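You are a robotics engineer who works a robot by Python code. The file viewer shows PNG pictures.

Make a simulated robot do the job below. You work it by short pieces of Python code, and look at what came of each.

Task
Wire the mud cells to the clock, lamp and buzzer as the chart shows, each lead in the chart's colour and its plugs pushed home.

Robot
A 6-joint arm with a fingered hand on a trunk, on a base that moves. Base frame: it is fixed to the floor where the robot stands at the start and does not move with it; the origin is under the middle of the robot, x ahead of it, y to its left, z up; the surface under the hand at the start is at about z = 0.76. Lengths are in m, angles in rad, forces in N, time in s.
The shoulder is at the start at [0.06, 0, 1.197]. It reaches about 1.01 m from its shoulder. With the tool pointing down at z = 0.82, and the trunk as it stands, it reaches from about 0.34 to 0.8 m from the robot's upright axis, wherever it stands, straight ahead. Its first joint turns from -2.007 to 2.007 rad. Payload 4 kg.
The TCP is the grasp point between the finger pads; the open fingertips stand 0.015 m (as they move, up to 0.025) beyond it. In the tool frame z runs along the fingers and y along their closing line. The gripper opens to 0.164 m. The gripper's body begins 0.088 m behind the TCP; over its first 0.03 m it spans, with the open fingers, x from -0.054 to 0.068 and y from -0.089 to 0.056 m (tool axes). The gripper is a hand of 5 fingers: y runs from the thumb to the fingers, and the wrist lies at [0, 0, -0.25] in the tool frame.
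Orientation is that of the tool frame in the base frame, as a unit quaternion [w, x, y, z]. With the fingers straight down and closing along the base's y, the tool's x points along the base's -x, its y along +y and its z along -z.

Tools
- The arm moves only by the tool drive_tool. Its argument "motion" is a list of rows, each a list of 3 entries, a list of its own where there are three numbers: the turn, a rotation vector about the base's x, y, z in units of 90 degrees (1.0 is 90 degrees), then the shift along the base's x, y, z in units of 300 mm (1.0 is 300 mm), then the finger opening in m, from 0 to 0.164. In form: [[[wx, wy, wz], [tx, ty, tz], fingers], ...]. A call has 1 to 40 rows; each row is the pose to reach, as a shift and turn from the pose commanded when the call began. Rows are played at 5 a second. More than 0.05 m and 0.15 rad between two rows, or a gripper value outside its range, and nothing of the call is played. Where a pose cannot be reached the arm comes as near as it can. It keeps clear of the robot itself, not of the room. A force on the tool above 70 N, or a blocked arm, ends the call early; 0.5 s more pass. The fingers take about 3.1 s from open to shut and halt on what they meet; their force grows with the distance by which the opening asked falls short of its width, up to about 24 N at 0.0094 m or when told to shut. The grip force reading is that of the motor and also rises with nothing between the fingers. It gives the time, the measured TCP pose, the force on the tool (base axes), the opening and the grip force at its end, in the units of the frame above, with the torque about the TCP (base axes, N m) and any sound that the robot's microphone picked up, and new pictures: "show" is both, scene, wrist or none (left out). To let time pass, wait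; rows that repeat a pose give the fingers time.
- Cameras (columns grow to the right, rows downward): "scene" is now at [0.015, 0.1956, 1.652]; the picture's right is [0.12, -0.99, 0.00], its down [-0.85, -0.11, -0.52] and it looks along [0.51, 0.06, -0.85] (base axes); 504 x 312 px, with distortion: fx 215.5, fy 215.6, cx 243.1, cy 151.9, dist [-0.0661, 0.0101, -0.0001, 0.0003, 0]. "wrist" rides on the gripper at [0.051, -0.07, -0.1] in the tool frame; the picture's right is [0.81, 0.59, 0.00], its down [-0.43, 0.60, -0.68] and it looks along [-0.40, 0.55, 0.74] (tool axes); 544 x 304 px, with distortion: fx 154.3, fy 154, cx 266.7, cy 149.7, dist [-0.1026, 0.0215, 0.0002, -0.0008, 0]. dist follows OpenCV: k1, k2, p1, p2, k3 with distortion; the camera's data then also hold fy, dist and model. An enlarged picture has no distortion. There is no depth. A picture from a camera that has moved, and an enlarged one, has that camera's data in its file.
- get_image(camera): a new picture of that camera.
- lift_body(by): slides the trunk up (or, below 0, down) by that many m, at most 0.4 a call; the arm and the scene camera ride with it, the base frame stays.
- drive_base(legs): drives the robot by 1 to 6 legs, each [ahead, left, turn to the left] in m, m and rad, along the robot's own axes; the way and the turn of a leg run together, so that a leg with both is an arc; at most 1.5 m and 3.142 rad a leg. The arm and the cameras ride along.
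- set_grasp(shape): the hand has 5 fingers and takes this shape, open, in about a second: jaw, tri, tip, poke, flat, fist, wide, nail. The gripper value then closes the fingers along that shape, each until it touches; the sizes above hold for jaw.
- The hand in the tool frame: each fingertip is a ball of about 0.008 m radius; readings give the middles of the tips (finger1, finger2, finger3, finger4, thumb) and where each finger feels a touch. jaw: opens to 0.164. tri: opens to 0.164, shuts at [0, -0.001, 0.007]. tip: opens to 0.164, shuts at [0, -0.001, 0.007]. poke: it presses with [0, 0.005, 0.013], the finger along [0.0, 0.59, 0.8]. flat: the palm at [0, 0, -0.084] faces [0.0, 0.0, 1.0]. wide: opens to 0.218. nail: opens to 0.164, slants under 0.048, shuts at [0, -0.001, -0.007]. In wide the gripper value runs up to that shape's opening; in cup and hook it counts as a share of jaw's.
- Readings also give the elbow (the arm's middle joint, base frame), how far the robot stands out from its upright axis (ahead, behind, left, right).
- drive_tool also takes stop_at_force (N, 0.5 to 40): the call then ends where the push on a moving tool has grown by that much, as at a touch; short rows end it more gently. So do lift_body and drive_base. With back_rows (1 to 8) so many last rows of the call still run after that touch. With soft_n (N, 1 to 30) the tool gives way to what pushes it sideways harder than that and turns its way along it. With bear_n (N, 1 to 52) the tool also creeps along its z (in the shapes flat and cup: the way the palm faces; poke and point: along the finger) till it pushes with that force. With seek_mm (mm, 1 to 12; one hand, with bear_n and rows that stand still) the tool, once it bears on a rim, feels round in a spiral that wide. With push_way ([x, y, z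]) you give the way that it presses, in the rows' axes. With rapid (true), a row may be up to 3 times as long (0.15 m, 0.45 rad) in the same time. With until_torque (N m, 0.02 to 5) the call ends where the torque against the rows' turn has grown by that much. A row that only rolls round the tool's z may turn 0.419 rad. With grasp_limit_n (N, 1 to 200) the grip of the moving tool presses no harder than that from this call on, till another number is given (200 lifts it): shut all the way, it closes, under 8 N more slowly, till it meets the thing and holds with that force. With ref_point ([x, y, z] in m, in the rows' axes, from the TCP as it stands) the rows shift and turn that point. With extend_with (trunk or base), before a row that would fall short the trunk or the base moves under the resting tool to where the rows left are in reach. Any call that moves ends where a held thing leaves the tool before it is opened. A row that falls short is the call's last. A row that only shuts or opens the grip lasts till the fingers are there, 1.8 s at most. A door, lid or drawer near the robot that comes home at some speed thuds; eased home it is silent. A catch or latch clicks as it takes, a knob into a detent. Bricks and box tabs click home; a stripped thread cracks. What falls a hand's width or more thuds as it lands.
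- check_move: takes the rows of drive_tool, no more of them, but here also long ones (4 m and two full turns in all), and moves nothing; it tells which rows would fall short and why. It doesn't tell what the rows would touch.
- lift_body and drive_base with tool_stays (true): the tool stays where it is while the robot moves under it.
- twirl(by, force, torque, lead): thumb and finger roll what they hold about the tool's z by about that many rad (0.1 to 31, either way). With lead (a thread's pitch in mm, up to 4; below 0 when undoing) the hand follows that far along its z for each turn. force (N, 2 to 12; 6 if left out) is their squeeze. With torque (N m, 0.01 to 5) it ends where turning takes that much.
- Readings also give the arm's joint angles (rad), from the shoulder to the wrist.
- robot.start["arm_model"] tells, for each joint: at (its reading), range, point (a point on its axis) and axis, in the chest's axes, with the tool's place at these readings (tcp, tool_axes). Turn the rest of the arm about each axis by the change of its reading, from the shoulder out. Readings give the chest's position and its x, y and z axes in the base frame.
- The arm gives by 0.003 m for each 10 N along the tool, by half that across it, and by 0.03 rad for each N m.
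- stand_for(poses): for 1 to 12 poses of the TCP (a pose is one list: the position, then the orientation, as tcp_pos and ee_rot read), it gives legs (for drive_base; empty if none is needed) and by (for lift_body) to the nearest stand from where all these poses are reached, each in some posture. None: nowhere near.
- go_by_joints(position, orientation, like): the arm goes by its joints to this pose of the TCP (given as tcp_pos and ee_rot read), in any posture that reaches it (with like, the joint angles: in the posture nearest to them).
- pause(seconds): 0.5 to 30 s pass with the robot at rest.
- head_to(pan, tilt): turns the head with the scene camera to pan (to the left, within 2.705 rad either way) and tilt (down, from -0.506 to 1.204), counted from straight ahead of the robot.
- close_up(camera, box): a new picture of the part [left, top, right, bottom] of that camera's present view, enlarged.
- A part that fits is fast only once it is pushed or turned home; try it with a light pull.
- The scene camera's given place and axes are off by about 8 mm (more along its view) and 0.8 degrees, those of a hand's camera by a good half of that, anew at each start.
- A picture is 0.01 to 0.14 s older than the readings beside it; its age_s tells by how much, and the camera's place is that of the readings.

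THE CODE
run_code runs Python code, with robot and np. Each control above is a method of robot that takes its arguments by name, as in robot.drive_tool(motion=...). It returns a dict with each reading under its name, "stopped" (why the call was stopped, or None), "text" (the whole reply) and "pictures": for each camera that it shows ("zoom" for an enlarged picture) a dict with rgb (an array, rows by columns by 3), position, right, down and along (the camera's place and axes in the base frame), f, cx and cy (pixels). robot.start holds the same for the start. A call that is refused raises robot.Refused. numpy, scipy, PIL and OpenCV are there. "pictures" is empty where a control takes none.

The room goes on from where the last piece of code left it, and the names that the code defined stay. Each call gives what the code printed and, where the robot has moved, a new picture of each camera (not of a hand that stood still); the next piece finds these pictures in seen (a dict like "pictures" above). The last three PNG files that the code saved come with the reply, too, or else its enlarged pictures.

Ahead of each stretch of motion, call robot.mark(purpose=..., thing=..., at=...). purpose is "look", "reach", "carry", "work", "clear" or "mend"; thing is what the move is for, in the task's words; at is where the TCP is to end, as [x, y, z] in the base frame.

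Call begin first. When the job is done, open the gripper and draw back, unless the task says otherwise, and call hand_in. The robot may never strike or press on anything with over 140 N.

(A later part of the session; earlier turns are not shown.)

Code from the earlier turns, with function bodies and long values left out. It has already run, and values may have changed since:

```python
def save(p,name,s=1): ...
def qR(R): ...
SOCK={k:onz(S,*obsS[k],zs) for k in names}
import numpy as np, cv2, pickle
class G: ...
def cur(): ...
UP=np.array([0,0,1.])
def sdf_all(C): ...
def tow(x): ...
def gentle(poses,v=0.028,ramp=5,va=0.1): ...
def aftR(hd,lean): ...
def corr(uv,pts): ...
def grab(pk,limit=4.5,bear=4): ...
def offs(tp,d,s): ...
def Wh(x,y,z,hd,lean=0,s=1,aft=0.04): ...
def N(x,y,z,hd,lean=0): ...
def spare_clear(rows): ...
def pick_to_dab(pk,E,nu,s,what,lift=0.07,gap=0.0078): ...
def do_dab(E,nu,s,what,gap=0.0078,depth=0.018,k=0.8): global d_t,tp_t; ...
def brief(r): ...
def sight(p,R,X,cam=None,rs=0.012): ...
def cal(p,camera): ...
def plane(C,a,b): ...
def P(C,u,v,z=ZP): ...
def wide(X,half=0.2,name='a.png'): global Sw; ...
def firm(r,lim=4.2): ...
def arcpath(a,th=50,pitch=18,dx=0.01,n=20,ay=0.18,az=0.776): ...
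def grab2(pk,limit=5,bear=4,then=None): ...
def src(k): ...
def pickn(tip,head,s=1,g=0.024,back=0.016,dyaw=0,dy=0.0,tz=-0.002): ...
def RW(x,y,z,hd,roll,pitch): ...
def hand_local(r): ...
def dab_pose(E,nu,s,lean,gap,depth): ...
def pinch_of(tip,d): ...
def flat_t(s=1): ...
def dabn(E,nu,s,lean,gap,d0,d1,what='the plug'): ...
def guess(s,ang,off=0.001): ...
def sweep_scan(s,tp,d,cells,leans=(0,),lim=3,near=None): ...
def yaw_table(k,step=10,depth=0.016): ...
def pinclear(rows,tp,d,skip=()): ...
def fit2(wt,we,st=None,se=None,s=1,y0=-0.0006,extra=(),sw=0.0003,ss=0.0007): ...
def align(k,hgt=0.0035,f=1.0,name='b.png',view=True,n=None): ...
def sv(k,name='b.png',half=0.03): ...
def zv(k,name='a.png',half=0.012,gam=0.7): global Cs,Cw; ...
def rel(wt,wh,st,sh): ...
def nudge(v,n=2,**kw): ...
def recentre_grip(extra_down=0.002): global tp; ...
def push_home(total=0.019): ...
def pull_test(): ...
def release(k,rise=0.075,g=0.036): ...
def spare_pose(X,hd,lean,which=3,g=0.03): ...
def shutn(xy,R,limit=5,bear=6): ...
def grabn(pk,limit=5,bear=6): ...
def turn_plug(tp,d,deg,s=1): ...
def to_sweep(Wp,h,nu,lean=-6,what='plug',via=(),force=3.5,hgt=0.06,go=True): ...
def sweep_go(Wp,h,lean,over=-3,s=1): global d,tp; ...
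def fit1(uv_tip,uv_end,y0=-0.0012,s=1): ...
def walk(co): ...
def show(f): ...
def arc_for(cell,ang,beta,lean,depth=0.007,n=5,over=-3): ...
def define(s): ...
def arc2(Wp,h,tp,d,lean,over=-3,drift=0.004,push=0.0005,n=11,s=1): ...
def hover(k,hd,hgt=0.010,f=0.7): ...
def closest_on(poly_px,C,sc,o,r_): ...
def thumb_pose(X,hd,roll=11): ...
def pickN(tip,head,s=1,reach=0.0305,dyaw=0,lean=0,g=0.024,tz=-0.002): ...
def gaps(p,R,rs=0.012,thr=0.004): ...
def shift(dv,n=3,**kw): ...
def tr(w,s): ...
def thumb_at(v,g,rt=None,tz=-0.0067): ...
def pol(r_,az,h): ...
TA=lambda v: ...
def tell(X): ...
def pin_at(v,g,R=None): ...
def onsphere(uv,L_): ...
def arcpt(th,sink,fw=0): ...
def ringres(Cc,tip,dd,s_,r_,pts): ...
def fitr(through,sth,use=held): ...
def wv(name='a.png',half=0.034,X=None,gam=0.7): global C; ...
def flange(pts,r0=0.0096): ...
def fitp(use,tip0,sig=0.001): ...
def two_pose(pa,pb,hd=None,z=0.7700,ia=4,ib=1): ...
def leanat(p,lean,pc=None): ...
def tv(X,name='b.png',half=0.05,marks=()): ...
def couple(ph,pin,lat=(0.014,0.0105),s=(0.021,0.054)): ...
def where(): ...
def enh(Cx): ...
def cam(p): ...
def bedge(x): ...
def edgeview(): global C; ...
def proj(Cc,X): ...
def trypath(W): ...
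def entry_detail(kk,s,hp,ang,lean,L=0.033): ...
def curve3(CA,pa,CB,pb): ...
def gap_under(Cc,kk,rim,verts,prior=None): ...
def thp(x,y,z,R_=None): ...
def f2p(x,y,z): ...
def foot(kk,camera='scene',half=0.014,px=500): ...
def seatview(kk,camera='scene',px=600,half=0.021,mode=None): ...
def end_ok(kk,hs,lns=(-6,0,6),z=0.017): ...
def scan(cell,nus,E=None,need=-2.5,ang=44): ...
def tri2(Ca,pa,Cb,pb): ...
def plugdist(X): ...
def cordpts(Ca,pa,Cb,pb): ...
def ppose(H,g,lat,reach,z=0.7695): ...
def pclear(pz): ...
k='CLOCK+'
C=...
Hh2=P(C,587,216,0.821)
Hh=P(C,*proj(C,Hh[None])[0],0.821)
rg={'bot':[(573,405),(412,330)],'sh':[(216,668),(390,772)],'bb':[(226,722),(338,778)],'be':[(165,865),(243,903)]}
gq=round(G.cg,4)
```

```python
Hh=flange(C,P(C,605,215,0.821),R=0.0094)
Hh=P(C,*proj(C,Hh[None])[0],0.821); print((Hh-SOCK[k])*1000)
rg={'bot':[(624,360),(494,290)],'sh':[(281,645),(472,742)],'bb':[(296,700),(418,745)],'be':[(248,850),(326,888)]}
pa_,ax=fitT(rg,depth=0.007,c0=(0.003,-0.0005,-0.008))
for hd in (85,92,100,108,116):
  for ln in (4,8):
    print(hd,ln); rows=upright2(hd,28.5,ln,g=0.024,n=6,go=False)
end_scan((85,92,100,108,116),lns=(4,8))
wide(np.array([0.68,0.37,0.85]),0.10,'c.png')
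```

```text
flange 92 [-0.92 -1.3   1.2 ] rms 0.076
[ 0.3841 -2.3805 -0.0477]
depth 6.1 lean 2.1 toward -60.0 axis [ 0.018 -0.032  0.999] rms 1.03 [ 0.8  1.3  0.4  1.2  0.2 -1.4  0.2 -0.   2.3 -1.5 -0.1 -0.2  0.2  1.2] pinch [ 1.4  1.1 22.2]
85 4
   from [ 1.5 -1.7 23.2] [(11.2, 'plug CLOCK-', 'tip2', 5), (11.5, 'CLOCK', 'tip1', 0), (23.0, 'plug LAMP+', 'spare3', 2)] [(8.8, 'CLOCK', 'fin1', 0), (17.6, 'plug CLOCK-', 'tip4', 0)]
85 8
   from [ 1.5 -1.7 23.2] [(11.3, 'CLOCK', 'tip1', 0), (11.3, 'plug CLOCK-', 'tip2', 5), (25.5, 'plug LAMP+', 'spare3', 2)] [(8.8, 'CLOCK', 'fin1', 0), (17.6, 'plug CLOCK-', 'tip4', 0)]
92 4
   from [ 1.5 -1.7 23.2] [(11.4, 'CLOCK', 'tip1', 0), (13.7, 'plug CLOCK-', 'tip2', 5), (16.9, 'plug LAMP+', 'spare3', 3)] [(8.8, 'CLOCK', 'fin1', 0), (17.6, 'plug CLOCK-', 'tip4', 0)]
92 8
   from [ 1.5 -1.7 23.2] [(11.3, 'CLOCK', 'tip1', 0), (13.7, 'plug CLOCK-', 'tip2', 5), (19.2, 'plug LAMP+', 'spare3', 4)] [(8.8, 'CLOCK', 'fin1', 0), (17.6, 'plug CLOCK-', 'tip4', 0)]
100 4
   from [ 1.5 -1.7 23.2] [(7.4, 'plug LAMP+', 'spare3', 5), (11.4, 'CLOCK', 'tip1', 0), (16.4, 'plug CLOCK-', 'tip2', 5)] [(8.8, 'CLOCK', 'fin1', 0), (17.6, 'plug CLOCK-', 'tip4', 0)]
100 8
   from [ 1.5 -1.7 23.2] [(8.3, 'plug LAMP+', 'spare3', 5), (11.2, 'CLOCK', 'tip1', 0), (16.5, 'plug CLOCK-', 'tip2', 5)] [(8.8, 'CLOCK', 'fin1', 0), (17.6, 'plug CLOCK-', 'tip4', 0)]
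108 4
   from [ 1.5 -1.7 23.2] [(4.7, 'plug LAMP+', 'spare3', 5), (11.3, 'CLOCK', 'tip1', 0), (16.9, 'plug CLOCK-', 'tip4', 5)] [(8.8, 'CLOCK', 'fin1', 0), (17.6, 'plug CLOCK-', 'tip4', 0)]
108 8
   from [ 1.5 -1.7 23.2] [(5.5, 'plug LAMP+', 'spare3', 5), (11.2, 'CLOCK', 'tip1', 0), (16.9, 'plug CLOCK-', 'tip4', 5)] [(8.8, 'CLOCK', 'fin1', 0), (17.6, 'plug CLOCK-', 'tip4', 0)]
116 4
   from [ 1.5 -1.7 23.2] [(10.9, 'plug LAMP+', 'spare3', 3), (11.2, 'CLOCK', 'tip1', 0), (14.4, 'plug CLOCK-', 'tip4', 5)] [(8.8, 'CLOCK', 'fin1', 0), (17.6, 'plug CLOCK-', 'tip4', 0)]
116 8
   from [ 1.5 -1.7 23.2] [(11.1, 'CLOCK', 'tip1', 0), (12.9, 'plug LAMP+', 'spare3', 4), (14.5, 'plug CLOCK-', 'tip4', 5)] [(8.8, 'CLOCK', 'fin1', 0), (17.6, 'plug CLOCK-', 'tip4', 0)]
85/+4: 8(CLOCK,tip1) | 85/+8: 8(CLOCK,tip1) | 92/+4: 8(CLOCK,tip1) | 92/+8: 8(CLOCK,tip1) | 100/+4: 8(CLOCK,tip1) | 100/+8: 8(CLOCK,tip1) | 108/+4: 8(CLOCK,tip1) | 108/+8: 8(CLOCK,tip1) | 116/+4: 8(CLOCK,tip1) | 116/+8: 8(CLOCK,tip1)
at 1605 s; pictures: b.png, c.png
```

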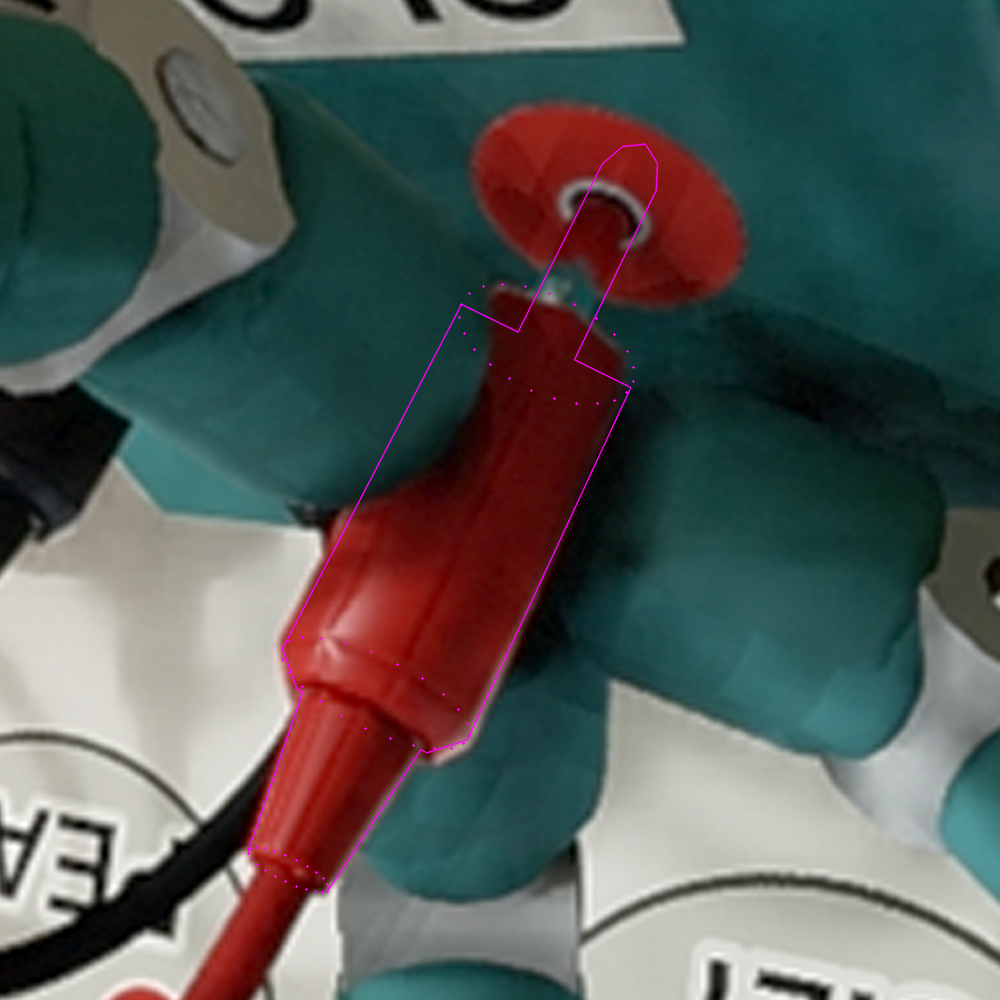

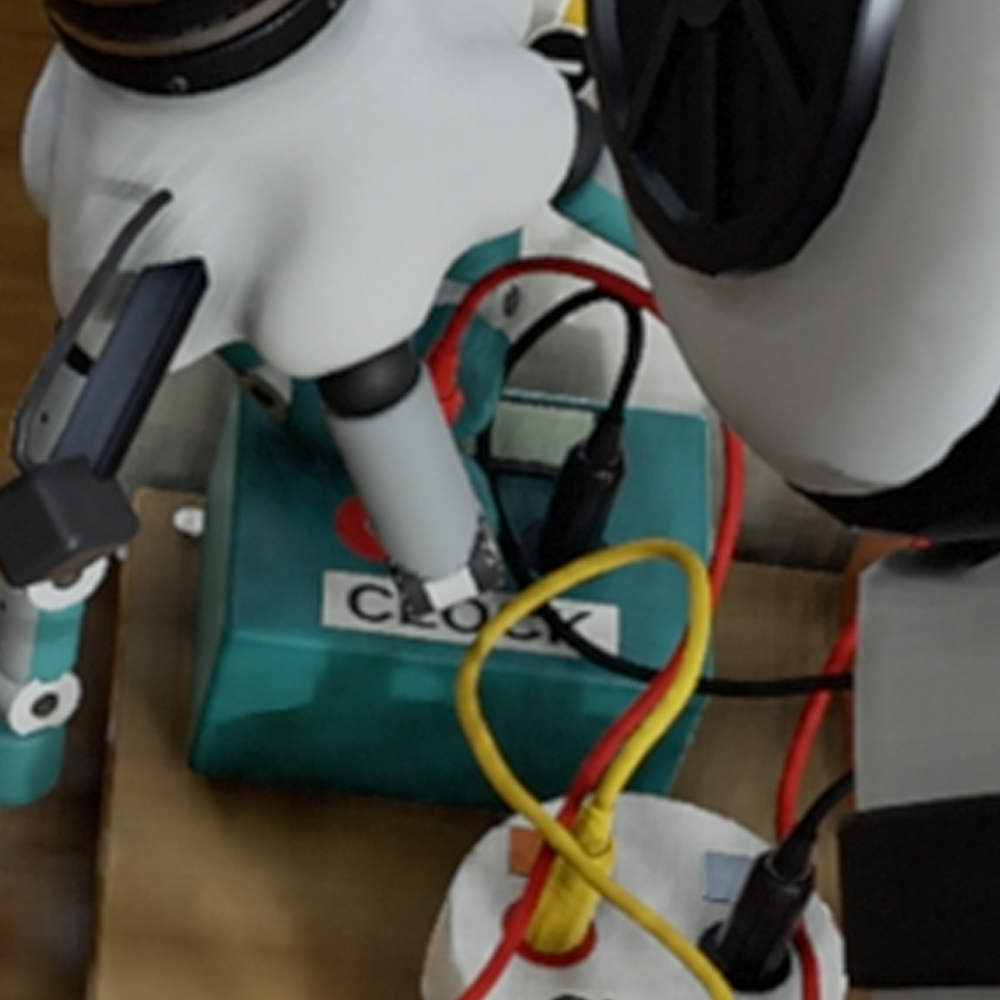

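```python
r=upright2(92,29.5,6,g=0.024,n=6)
print(r.get('stopped'), r.get('force'))
wide(np.array([0.68,0.35,0.85]),0.11,'c.png')
```

```text
from [ 1.5 -1.7 23.2] [(11.6, 'CLOCK', 'tip1', 0), (13.7, 'plug CLOCK-', 'tip2', 5), (18.3, 'plug LAMP+', 'spare3', 4)] [(8.8, 'CLOCK', 'fin1', 0), (17.6, 'plug CLOCK-', 'tip4', 0)]
1606.9  tcp [0.7015, 0.3839, 0.8417] F [0.4, 0.1, -0.7] gap 0.0236 0.1 touch None  j [-0.1, 0.74, 1.42, -0.12, 1.0, 0.13]
    off target mm [2.4 1.1 0.3] deg [ 0.32 -0.04  0.27]
None [0.4, 0.1, -0.7]
at 1607 s; pictures: scene, wrist, a.png, c.png
```

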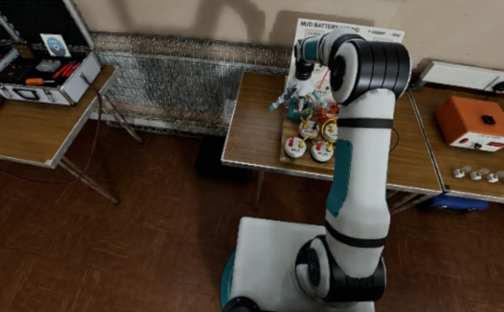

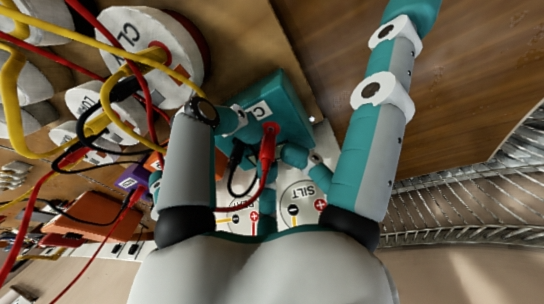

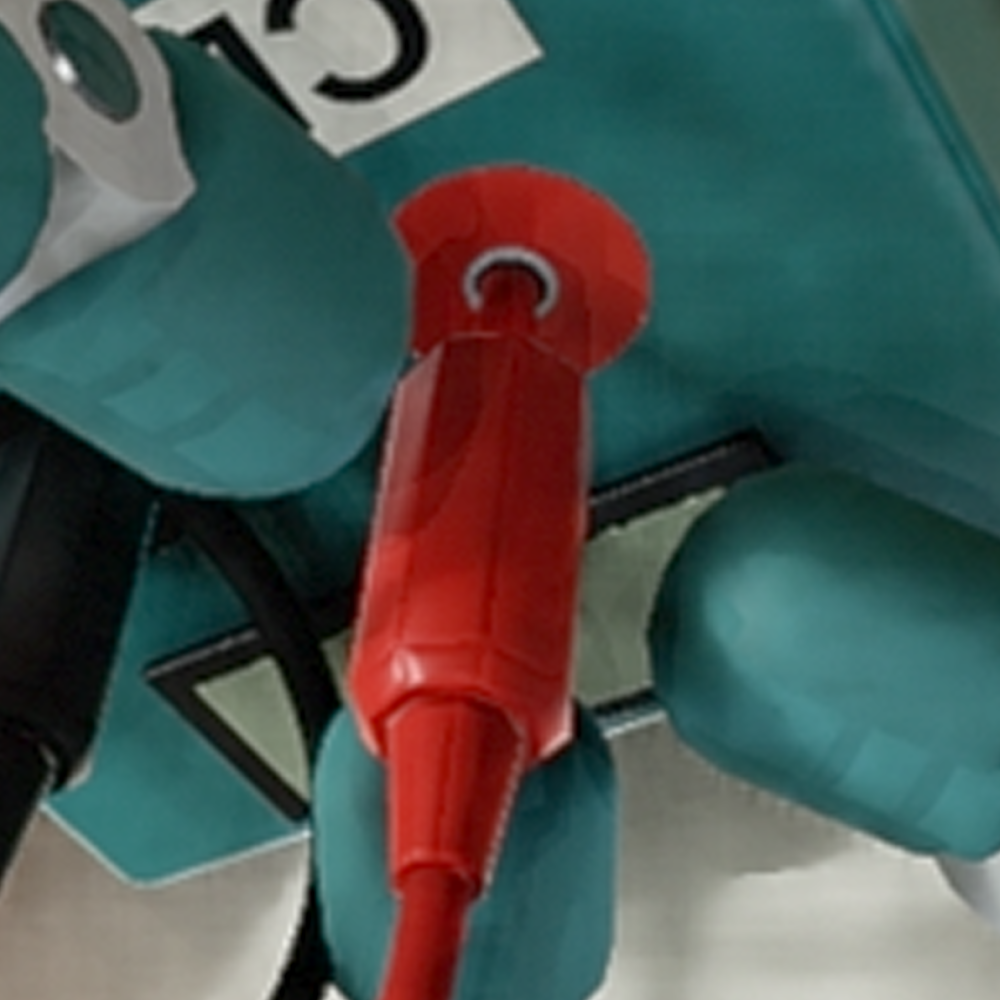

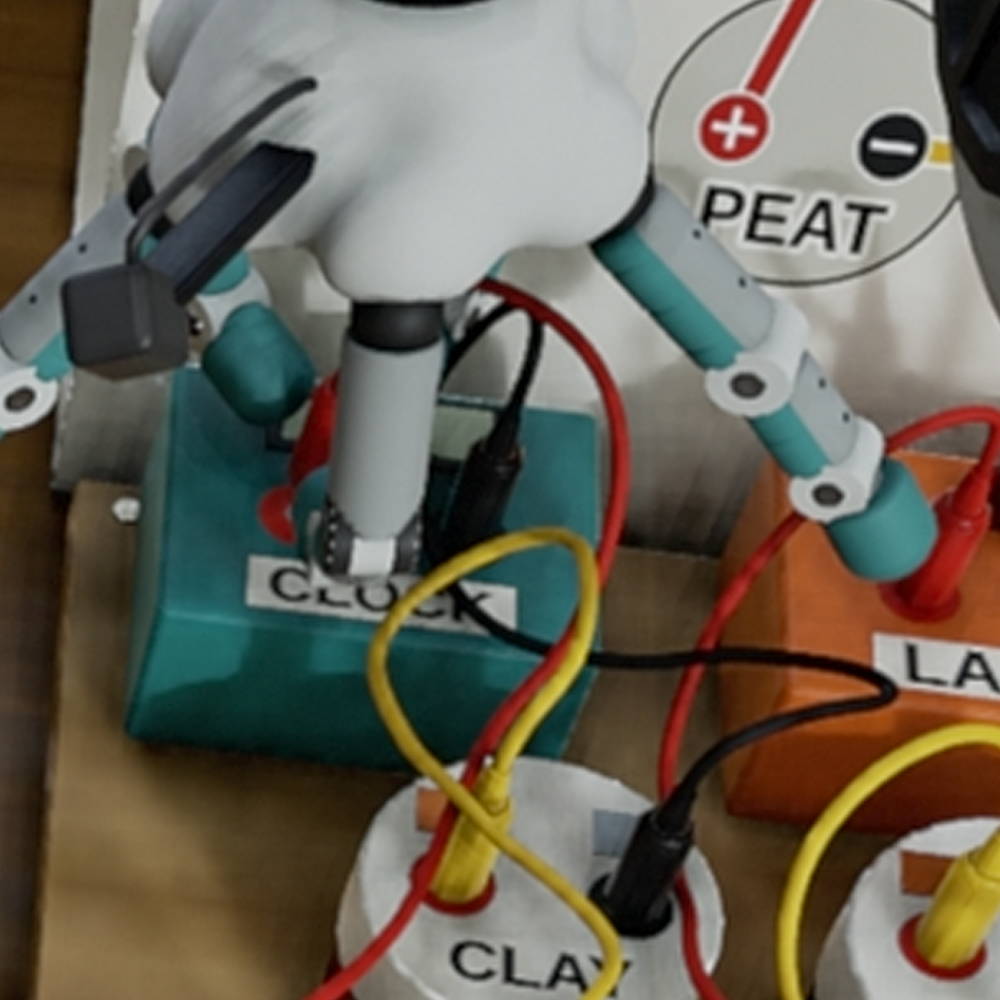

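```python
rg={'bot':[(398,388),(590,395)],'sh':[(349,690),(574,722)],'bb':[(385,728),(525,745)],'be':[(393,880),(482,890)]}
pa_,ax=fitH(rg,rim=[(394,213),(440,179),(510,164),(575,180),(622,212),(652,272),(640,328),(592,370)],depth=0.006)
q,s_=where()
if np.linalg.norm(q[:2])<0.007 and 0.031<s_<0.041:
    r=finish2(0)
    wide(np.array([0.68,0.35,0.85]),0.11,'c.png')
```

```text
hole [ 1.3 -1.5 -0. ] [ 0.3  0.1  0.1 -0.1 -0.1  0.1  0.2  0.2]
depth 3.7 lean 2.0 toward 162.0 axis [-0.032  0.011  0.999] rms 0.57
axis at the tips (tool) [ 2.  -2.5 -7.8] reach 32.0
axis at the tips (tool) [ 2.  -2.5 -7.8] reach 32.0
1608.7  tcp [0.6989, 0.3865, 0.8414] F [0.5, 1.1, 0.1] gap 0.0056 8.4 touch [None, [0.0033, 0.0059, -0.0049], [-0.0034, 0.0057, -0.0067], None, [0.0013, -0.0058, -0.0057]]  j [-0.1, 0.73, 1.42, -0.12, 1.0, 0.13]
    off target mm [1.3 1.8 0.2] deg [ 0.32 -0.04  0.27]
   to the axis [ 0.9 -0.2  0. ]
1610.0  tcp [0.6991, 0.3841, 0.8393] F [0.3, 0.5, 4.6] gap 0.0056 8.0 touch [None, [0.0031, 0.0059, -0.0046], [-0.0037, 0.0058, -0.0071], None, [-0.0003, -0.0065, -0.0064]]  j [-0.1, 0.74, 1.42, -0.12, 0.99, 0.13]
    off target mm [ 0.6 -0.4  1.1] deg [ 0.33 -0.2   0.28]
    True [[0.0065, 0.0095, -0.0075], [-0.0068, 0.0093, -0.0069], [0.0005, -0.0115, -0.0066]]
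1612.2  tcp [0.6997, 0.3866, 0.8274] F [-3.8, 3.2, 16.3] gap 0.0073 20.1 touch [None, [0.0045, 0.0052, -0.0032], [-0.0035, 0.0051, -0.0089], None, [0.0015, -0.0064, -0.0031]] HEARD snap j [-0.1, 0.76, 1.42, -0.12, 0.97, 0.13]
    off target mm [1.2 2.1 6.2] deg [ 0.33 -0.36  0.29]
   tips over the socket [-4.3 13.9 14.8 11.6 12.8] None
   heard snap
at 1612 s; pictures: scene, wrist, b.png, a.png, c.png
```

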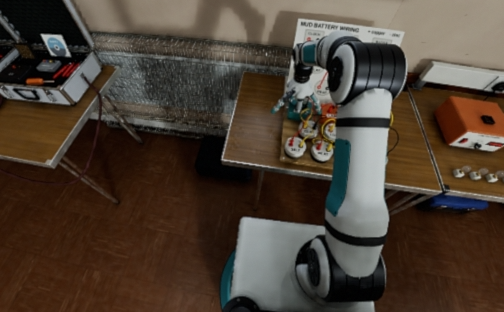

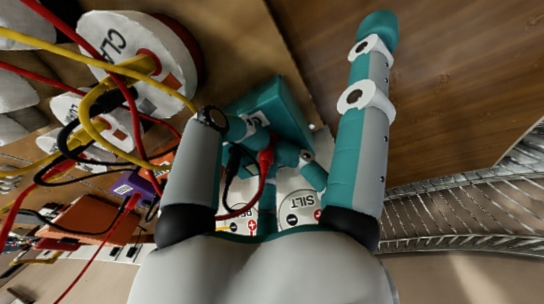

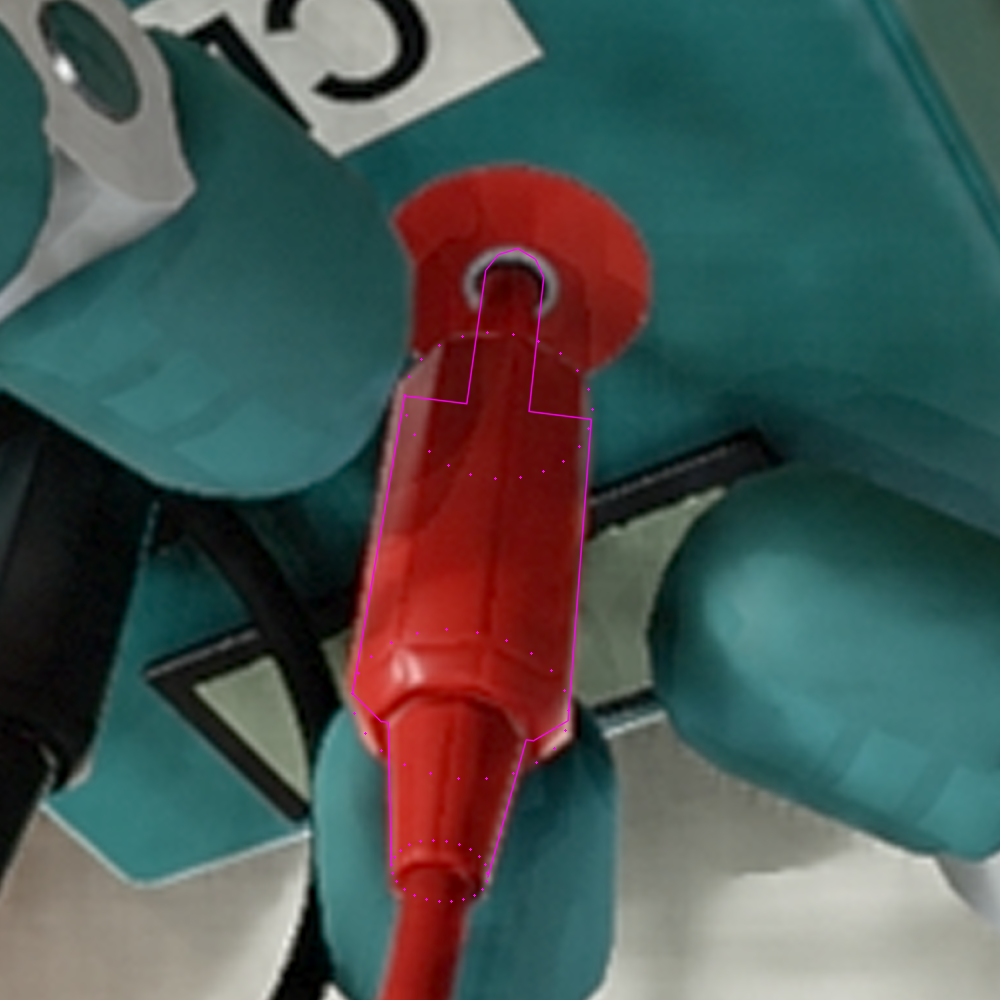

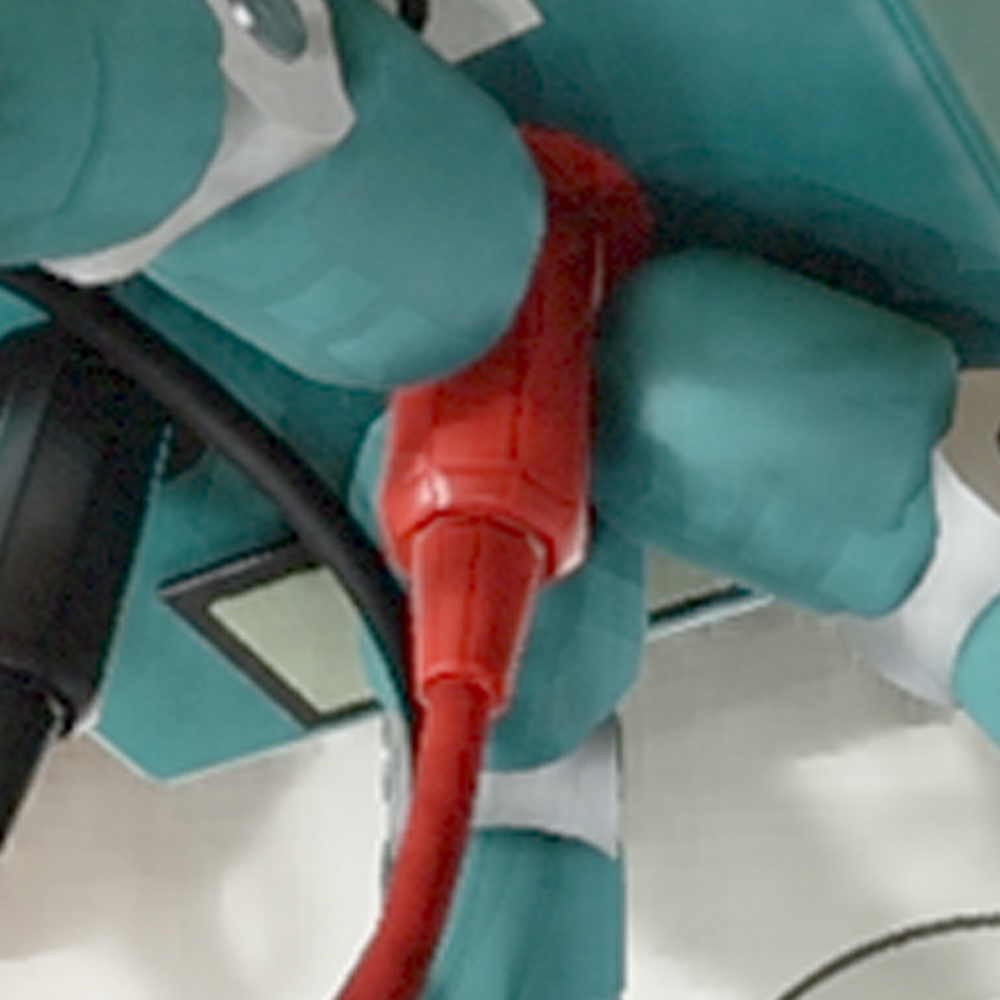

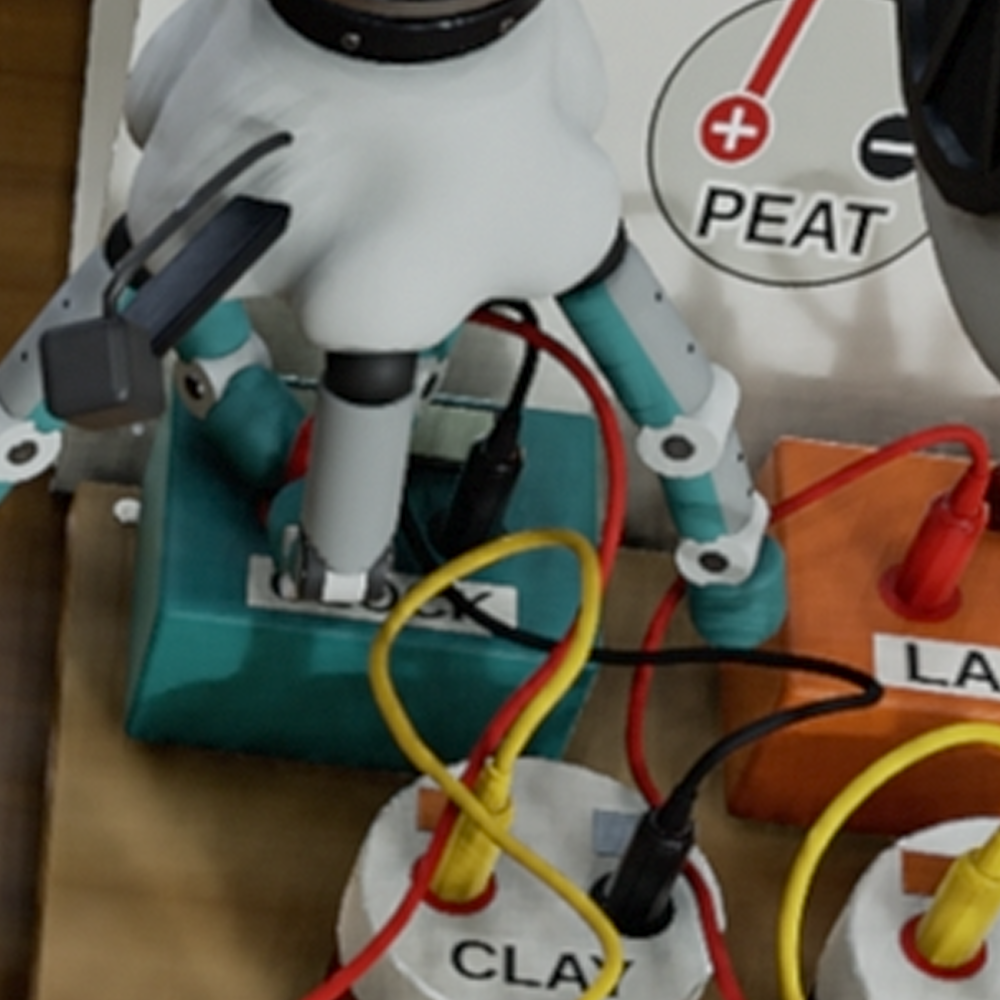

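```python
z_home=cur()[0][2]
pull3(want=0.8,first=0.5)
r=reseat(cur()[0][2]-z_home)
big(0.5,half=0.045,z=0.035)
print(G.p)
```

```text
pull (up, Fz, rose) [(8.2, 1.8, -0.2), (9.6, 0.0, 0.3), (10.6, -0.1, 1.4), (11.6, -0.3, 2.5), (12.6, -0.2, 2.8)] None
   reseat [-6.44, 2.78, 15.84] None
[0.7001 0.3866 0.8289]
at 1618 s; pictures: scene, wrist, a.png
```

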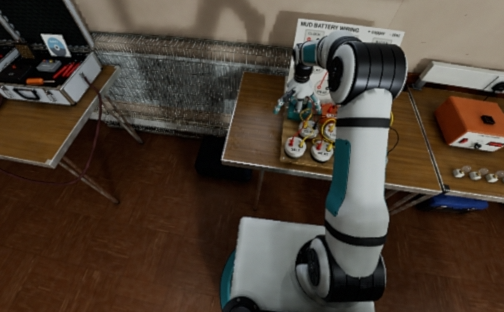

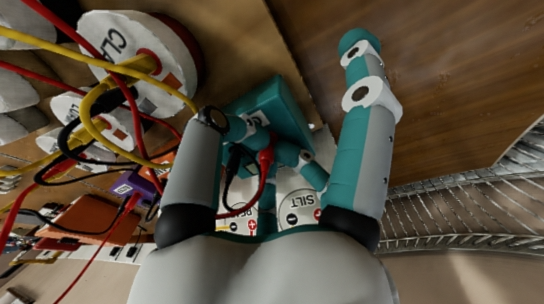

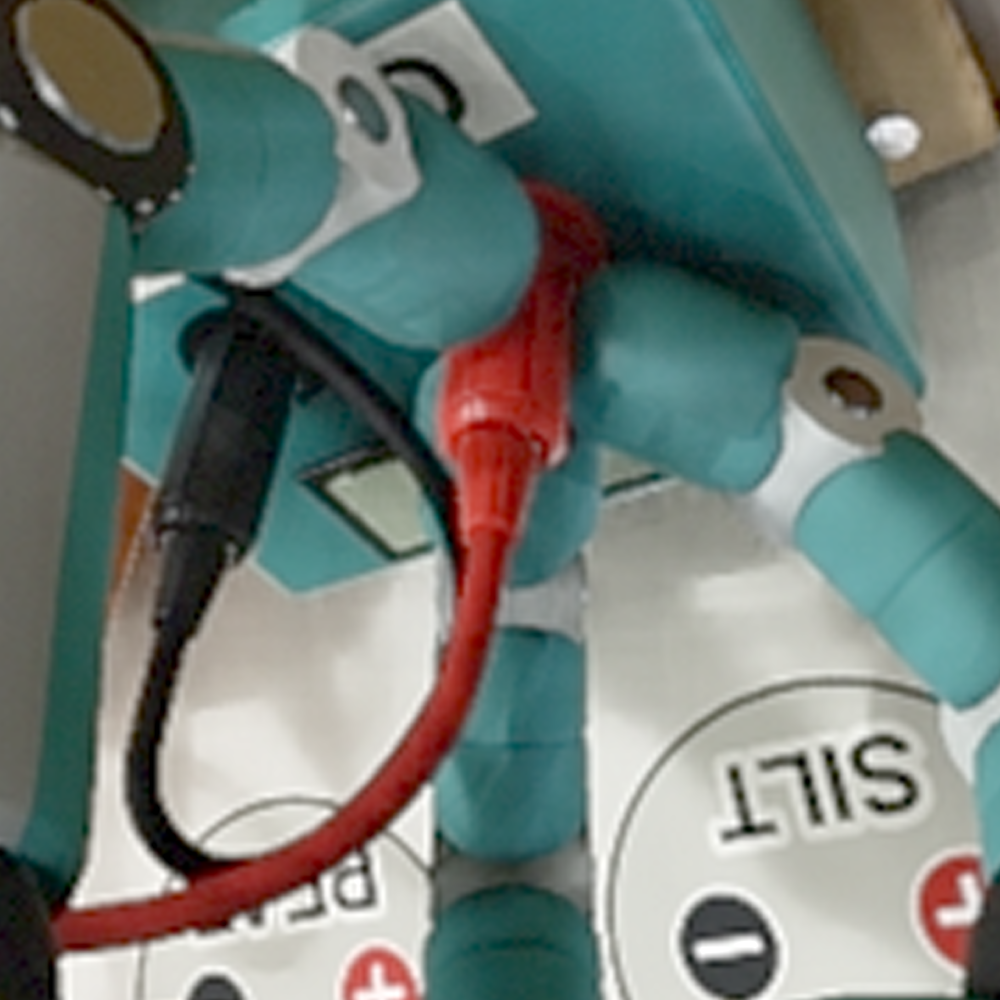

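```python
big(0.5)
print(G.tips.round(4), tow(G.tips)[:,2]-0.821, G.r.get('touch'))
show(seatview)
```

```text
[[ 0.0891 -0.0294  0.005 ]
 [ 0.0074  0.01   -0.006 ]
 [-0.0073  0.0088 -0.0086]
 [-0.0902 -0.0287  0.0037]
 [ 0.0001 -0.0112 -0.0072]] [-0.0063  0.0132  0.0173  0.013   0.015 ] [None, [0.0036, 0.0057, -0.0028], [-0.0041, 0.0056, -0.0075], None, [0.0008, -0.006, -0.0026]]
def seatview (kk, camera='scene', px=600, half=0.021, mode=None) : X=(SOCK[kk]+(UP*0.018)); L=look(camera,X,0.025); acc=L['rgb'].astype(float); L142: for range(3); i=it; acc=(acc+=look(camera,X,0.025)['rgb']); >L142; L186: L['rgb']=(acc/4).astype(np.uint8); c=crop(L,X,half,px); im=c['rgb'].astype(float); g=gaussian_filter(im,(2, 2, 0)); v=(c['position']-SOCK[kk]); az=np.degrees(np.arctan2(v[1],v[0])); MAKE_FUNCTION; SET_FUNCTION_ATTRIBUTE; SET_FUNCTION_ATTRIBUTE; ring=<code>; best=None; L552: for np.arange(-3,3.01,0.2); dx=it; L604: for np.arange(-3,3.01,0.2); dy=it; H=(SOCK[kk]+(np.array([dx,dy,0])/1000)); a_=ring(H,0.0088,n=14); b_=ring(H,0.0098,n=14); MAKE_FUNCTION; SET_FUNCTION_ATTRIBUTE; s=<code>(range(3)()); if_none best>L804; if_true (s(>)best[0])>L804; >L604; L804: best=(s,H); >L604; L816: (a_,b_,g); >L552; L824: sum; H=best[1]; if_false (mode(==)'k')>L914; im=((np.clip((im/80),0,1)**0.7)*255); L914: im=np.ascontiguousarray(im.astype(np.uint8)); L1032: for ring(H,0.0093); q=it; cv2.circle(im,(int(q[0]),int(q[1])),1,(0, 255, 0),-1); >L1032; L1144: L1152: for ('bot', 'bb', 'be'); nm=it; U=RING[nm]; s_=U0; r_=U1; L1246: for ring((H+(UP*(s_-RING['bot'][0]))),r_,span=80,n=9); q=it; cv2.circle(im,(int(q[0]),int(q[1])),2,(0, 255, 255),-1); >L1246; L1358: >L1152; L1366: cv2.putText(im,(kk+(' %.1f px/mm'%np.linalg.norm((proj(c,(H+(UP*0.03)))-proj(c,(H+(UP*0.029))))))),(5, 25),0,0.8,(255, 0, 255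),2); return im
at 1618 s; pictures: a.png
```

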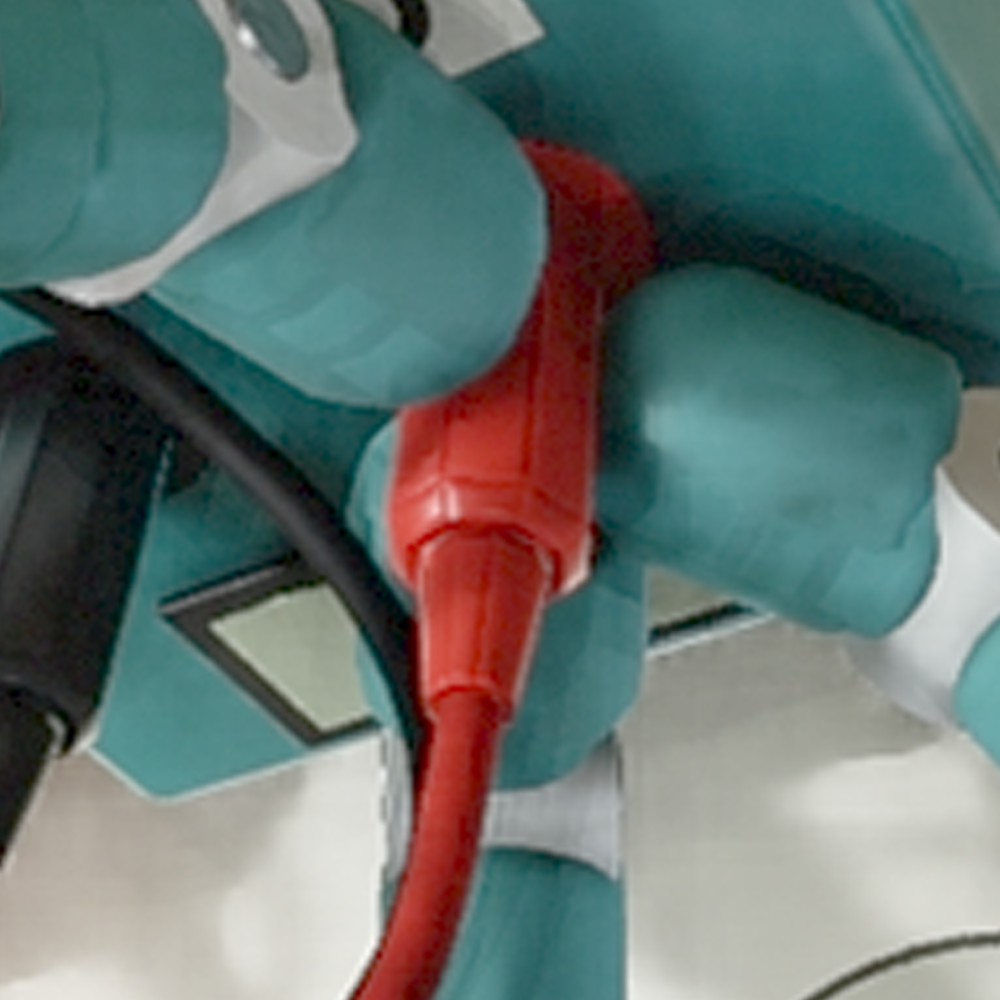

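```python
a=cur(); G.spare='out'
print(list(sdf_all(np.zeros((1,3))).keys())[:16])
for g_ in (0.028,0.034): print(g_,gaps(G.p+UP*0.002,G.R,rs=g_/2+0.009,thr=0.015))
G.spare='now'
r=leave([(0,0.002,0.025),(-0.001,0.006,0.055),(-0.006,0.014,0.095)],g=0.032)
print(r.get('stopped'))
wide(np.array([0.68,0.35,0.87]),0.13,'c.png')
z=robot.close_up(camera='wrist',box=[130,60,390,260])['pictures']['zoom']
save(z['rgb'],'b.png')
```

```text
['table', 'SILT', 'PEAT', 'SAND', 'CHALK', 'CLAY', 'LOAM', 'OCHRE', 'CLOCK', 'LAMP', 'LAMPtop', 'BUZZER', 'BUZZERtop', 'board', 'chart', 'supply']
0.028 CLOCK/fin1 13.7,CLOCK/tip1 9.3,CLOCK/tip2 11.9,CLOCK/tip4 10.3
0.034 CLOCK/fin1 13.9,CLOCK/tip1 9.1,CLOCK/tip2 12.1,CLOCK/tip4 10.3
    [(16.0, 'plug CLOCK-', 'tip2', 0), (21.8, 'plug LAMP+', 'spare3', 0), (32.2, 'CLOCK', 'tip1', 0)]
1623.4  tcp [0.6939, 0.3994, 0.9223] F [-0.4, -0.5, -0.1] gap 0.0316 0.1 touch None  j [-0.08, 0.61, 1.4, 0.01, 1.12, 0.04]
    off target mm [ 1.4  0.9 -0.3] deg [ 0.41 -0.4   0.1 ]
None
at 1623 s; pictures: scene, wrist, c.png, b.png
```

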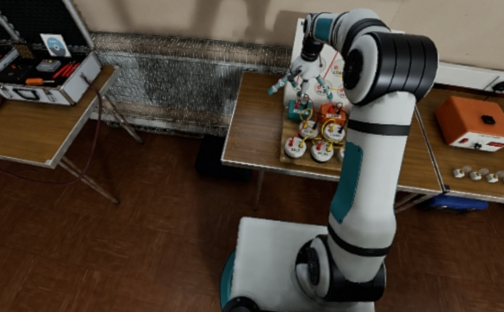

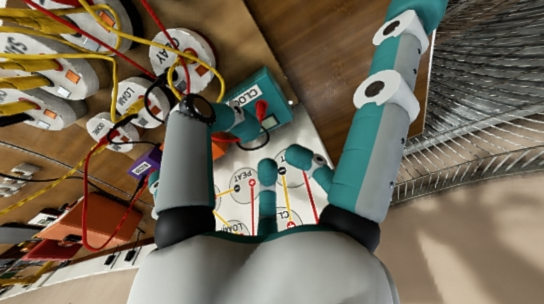

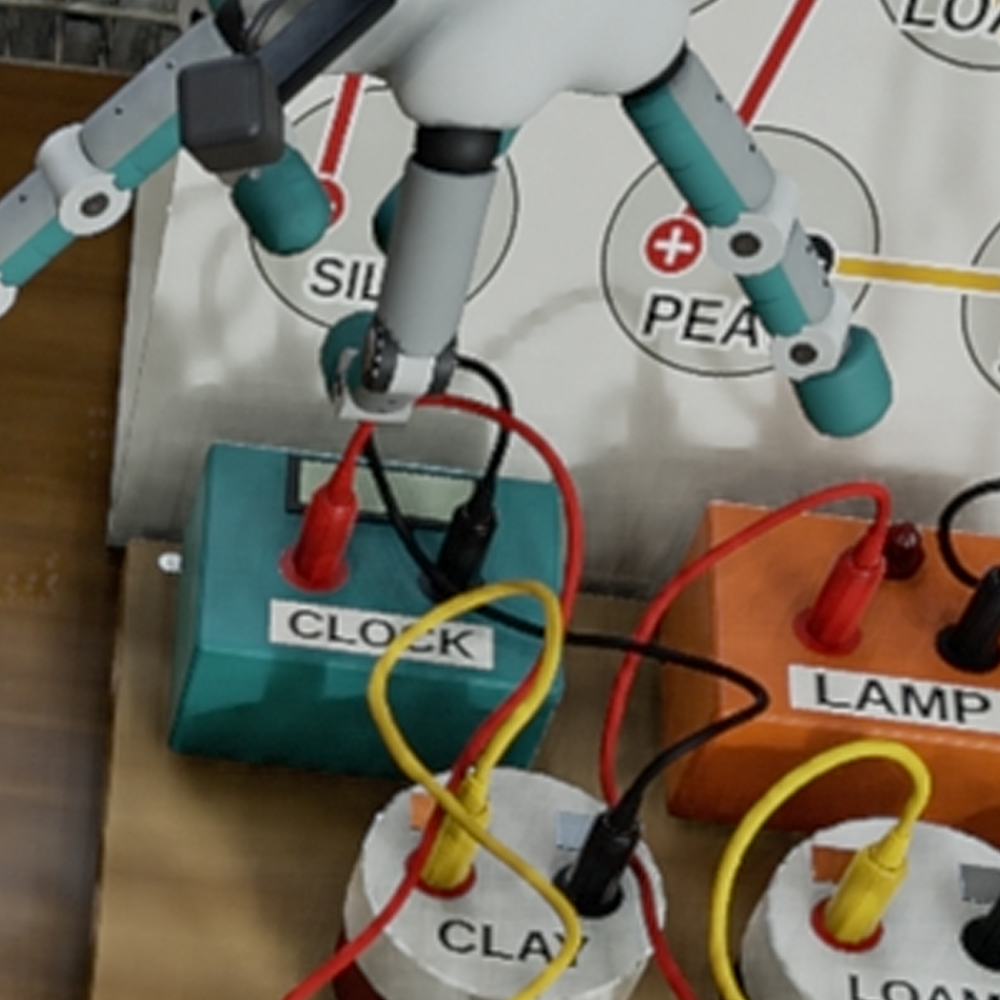

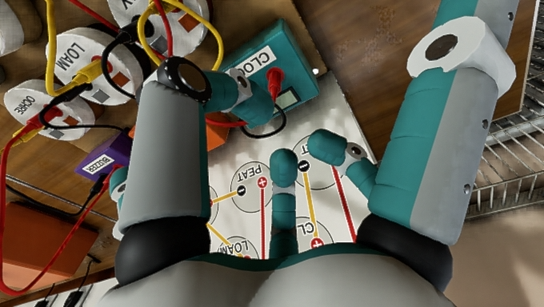

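```python
def sheet(keys,name,cols=3):
    ims=[seatview(kk,mode='k' if kk in ('CLOCK-','CLAY-','LAMP-','LOAM-','BUZZER-','CHALK-') else None) for kk in keys]
    while len(ims)%cols: ims.append(np.zeros_like(ims[0]))
    save(np.vstack([np.hstack(ims[i:i+cols]) for i in range(0,len(ims),cols)]),name)
sheet(['CLOCK+','CLOCK-','LAMP+','CLAY+','CLAY-','LAMP-'],'a.png')
sheet(['SILT+','SILT-','PEAT+','PEAT-','LOAM+','LOAM-'],'b.png')
```

```text
at 1623 s; pictures: a.png, b.png
```

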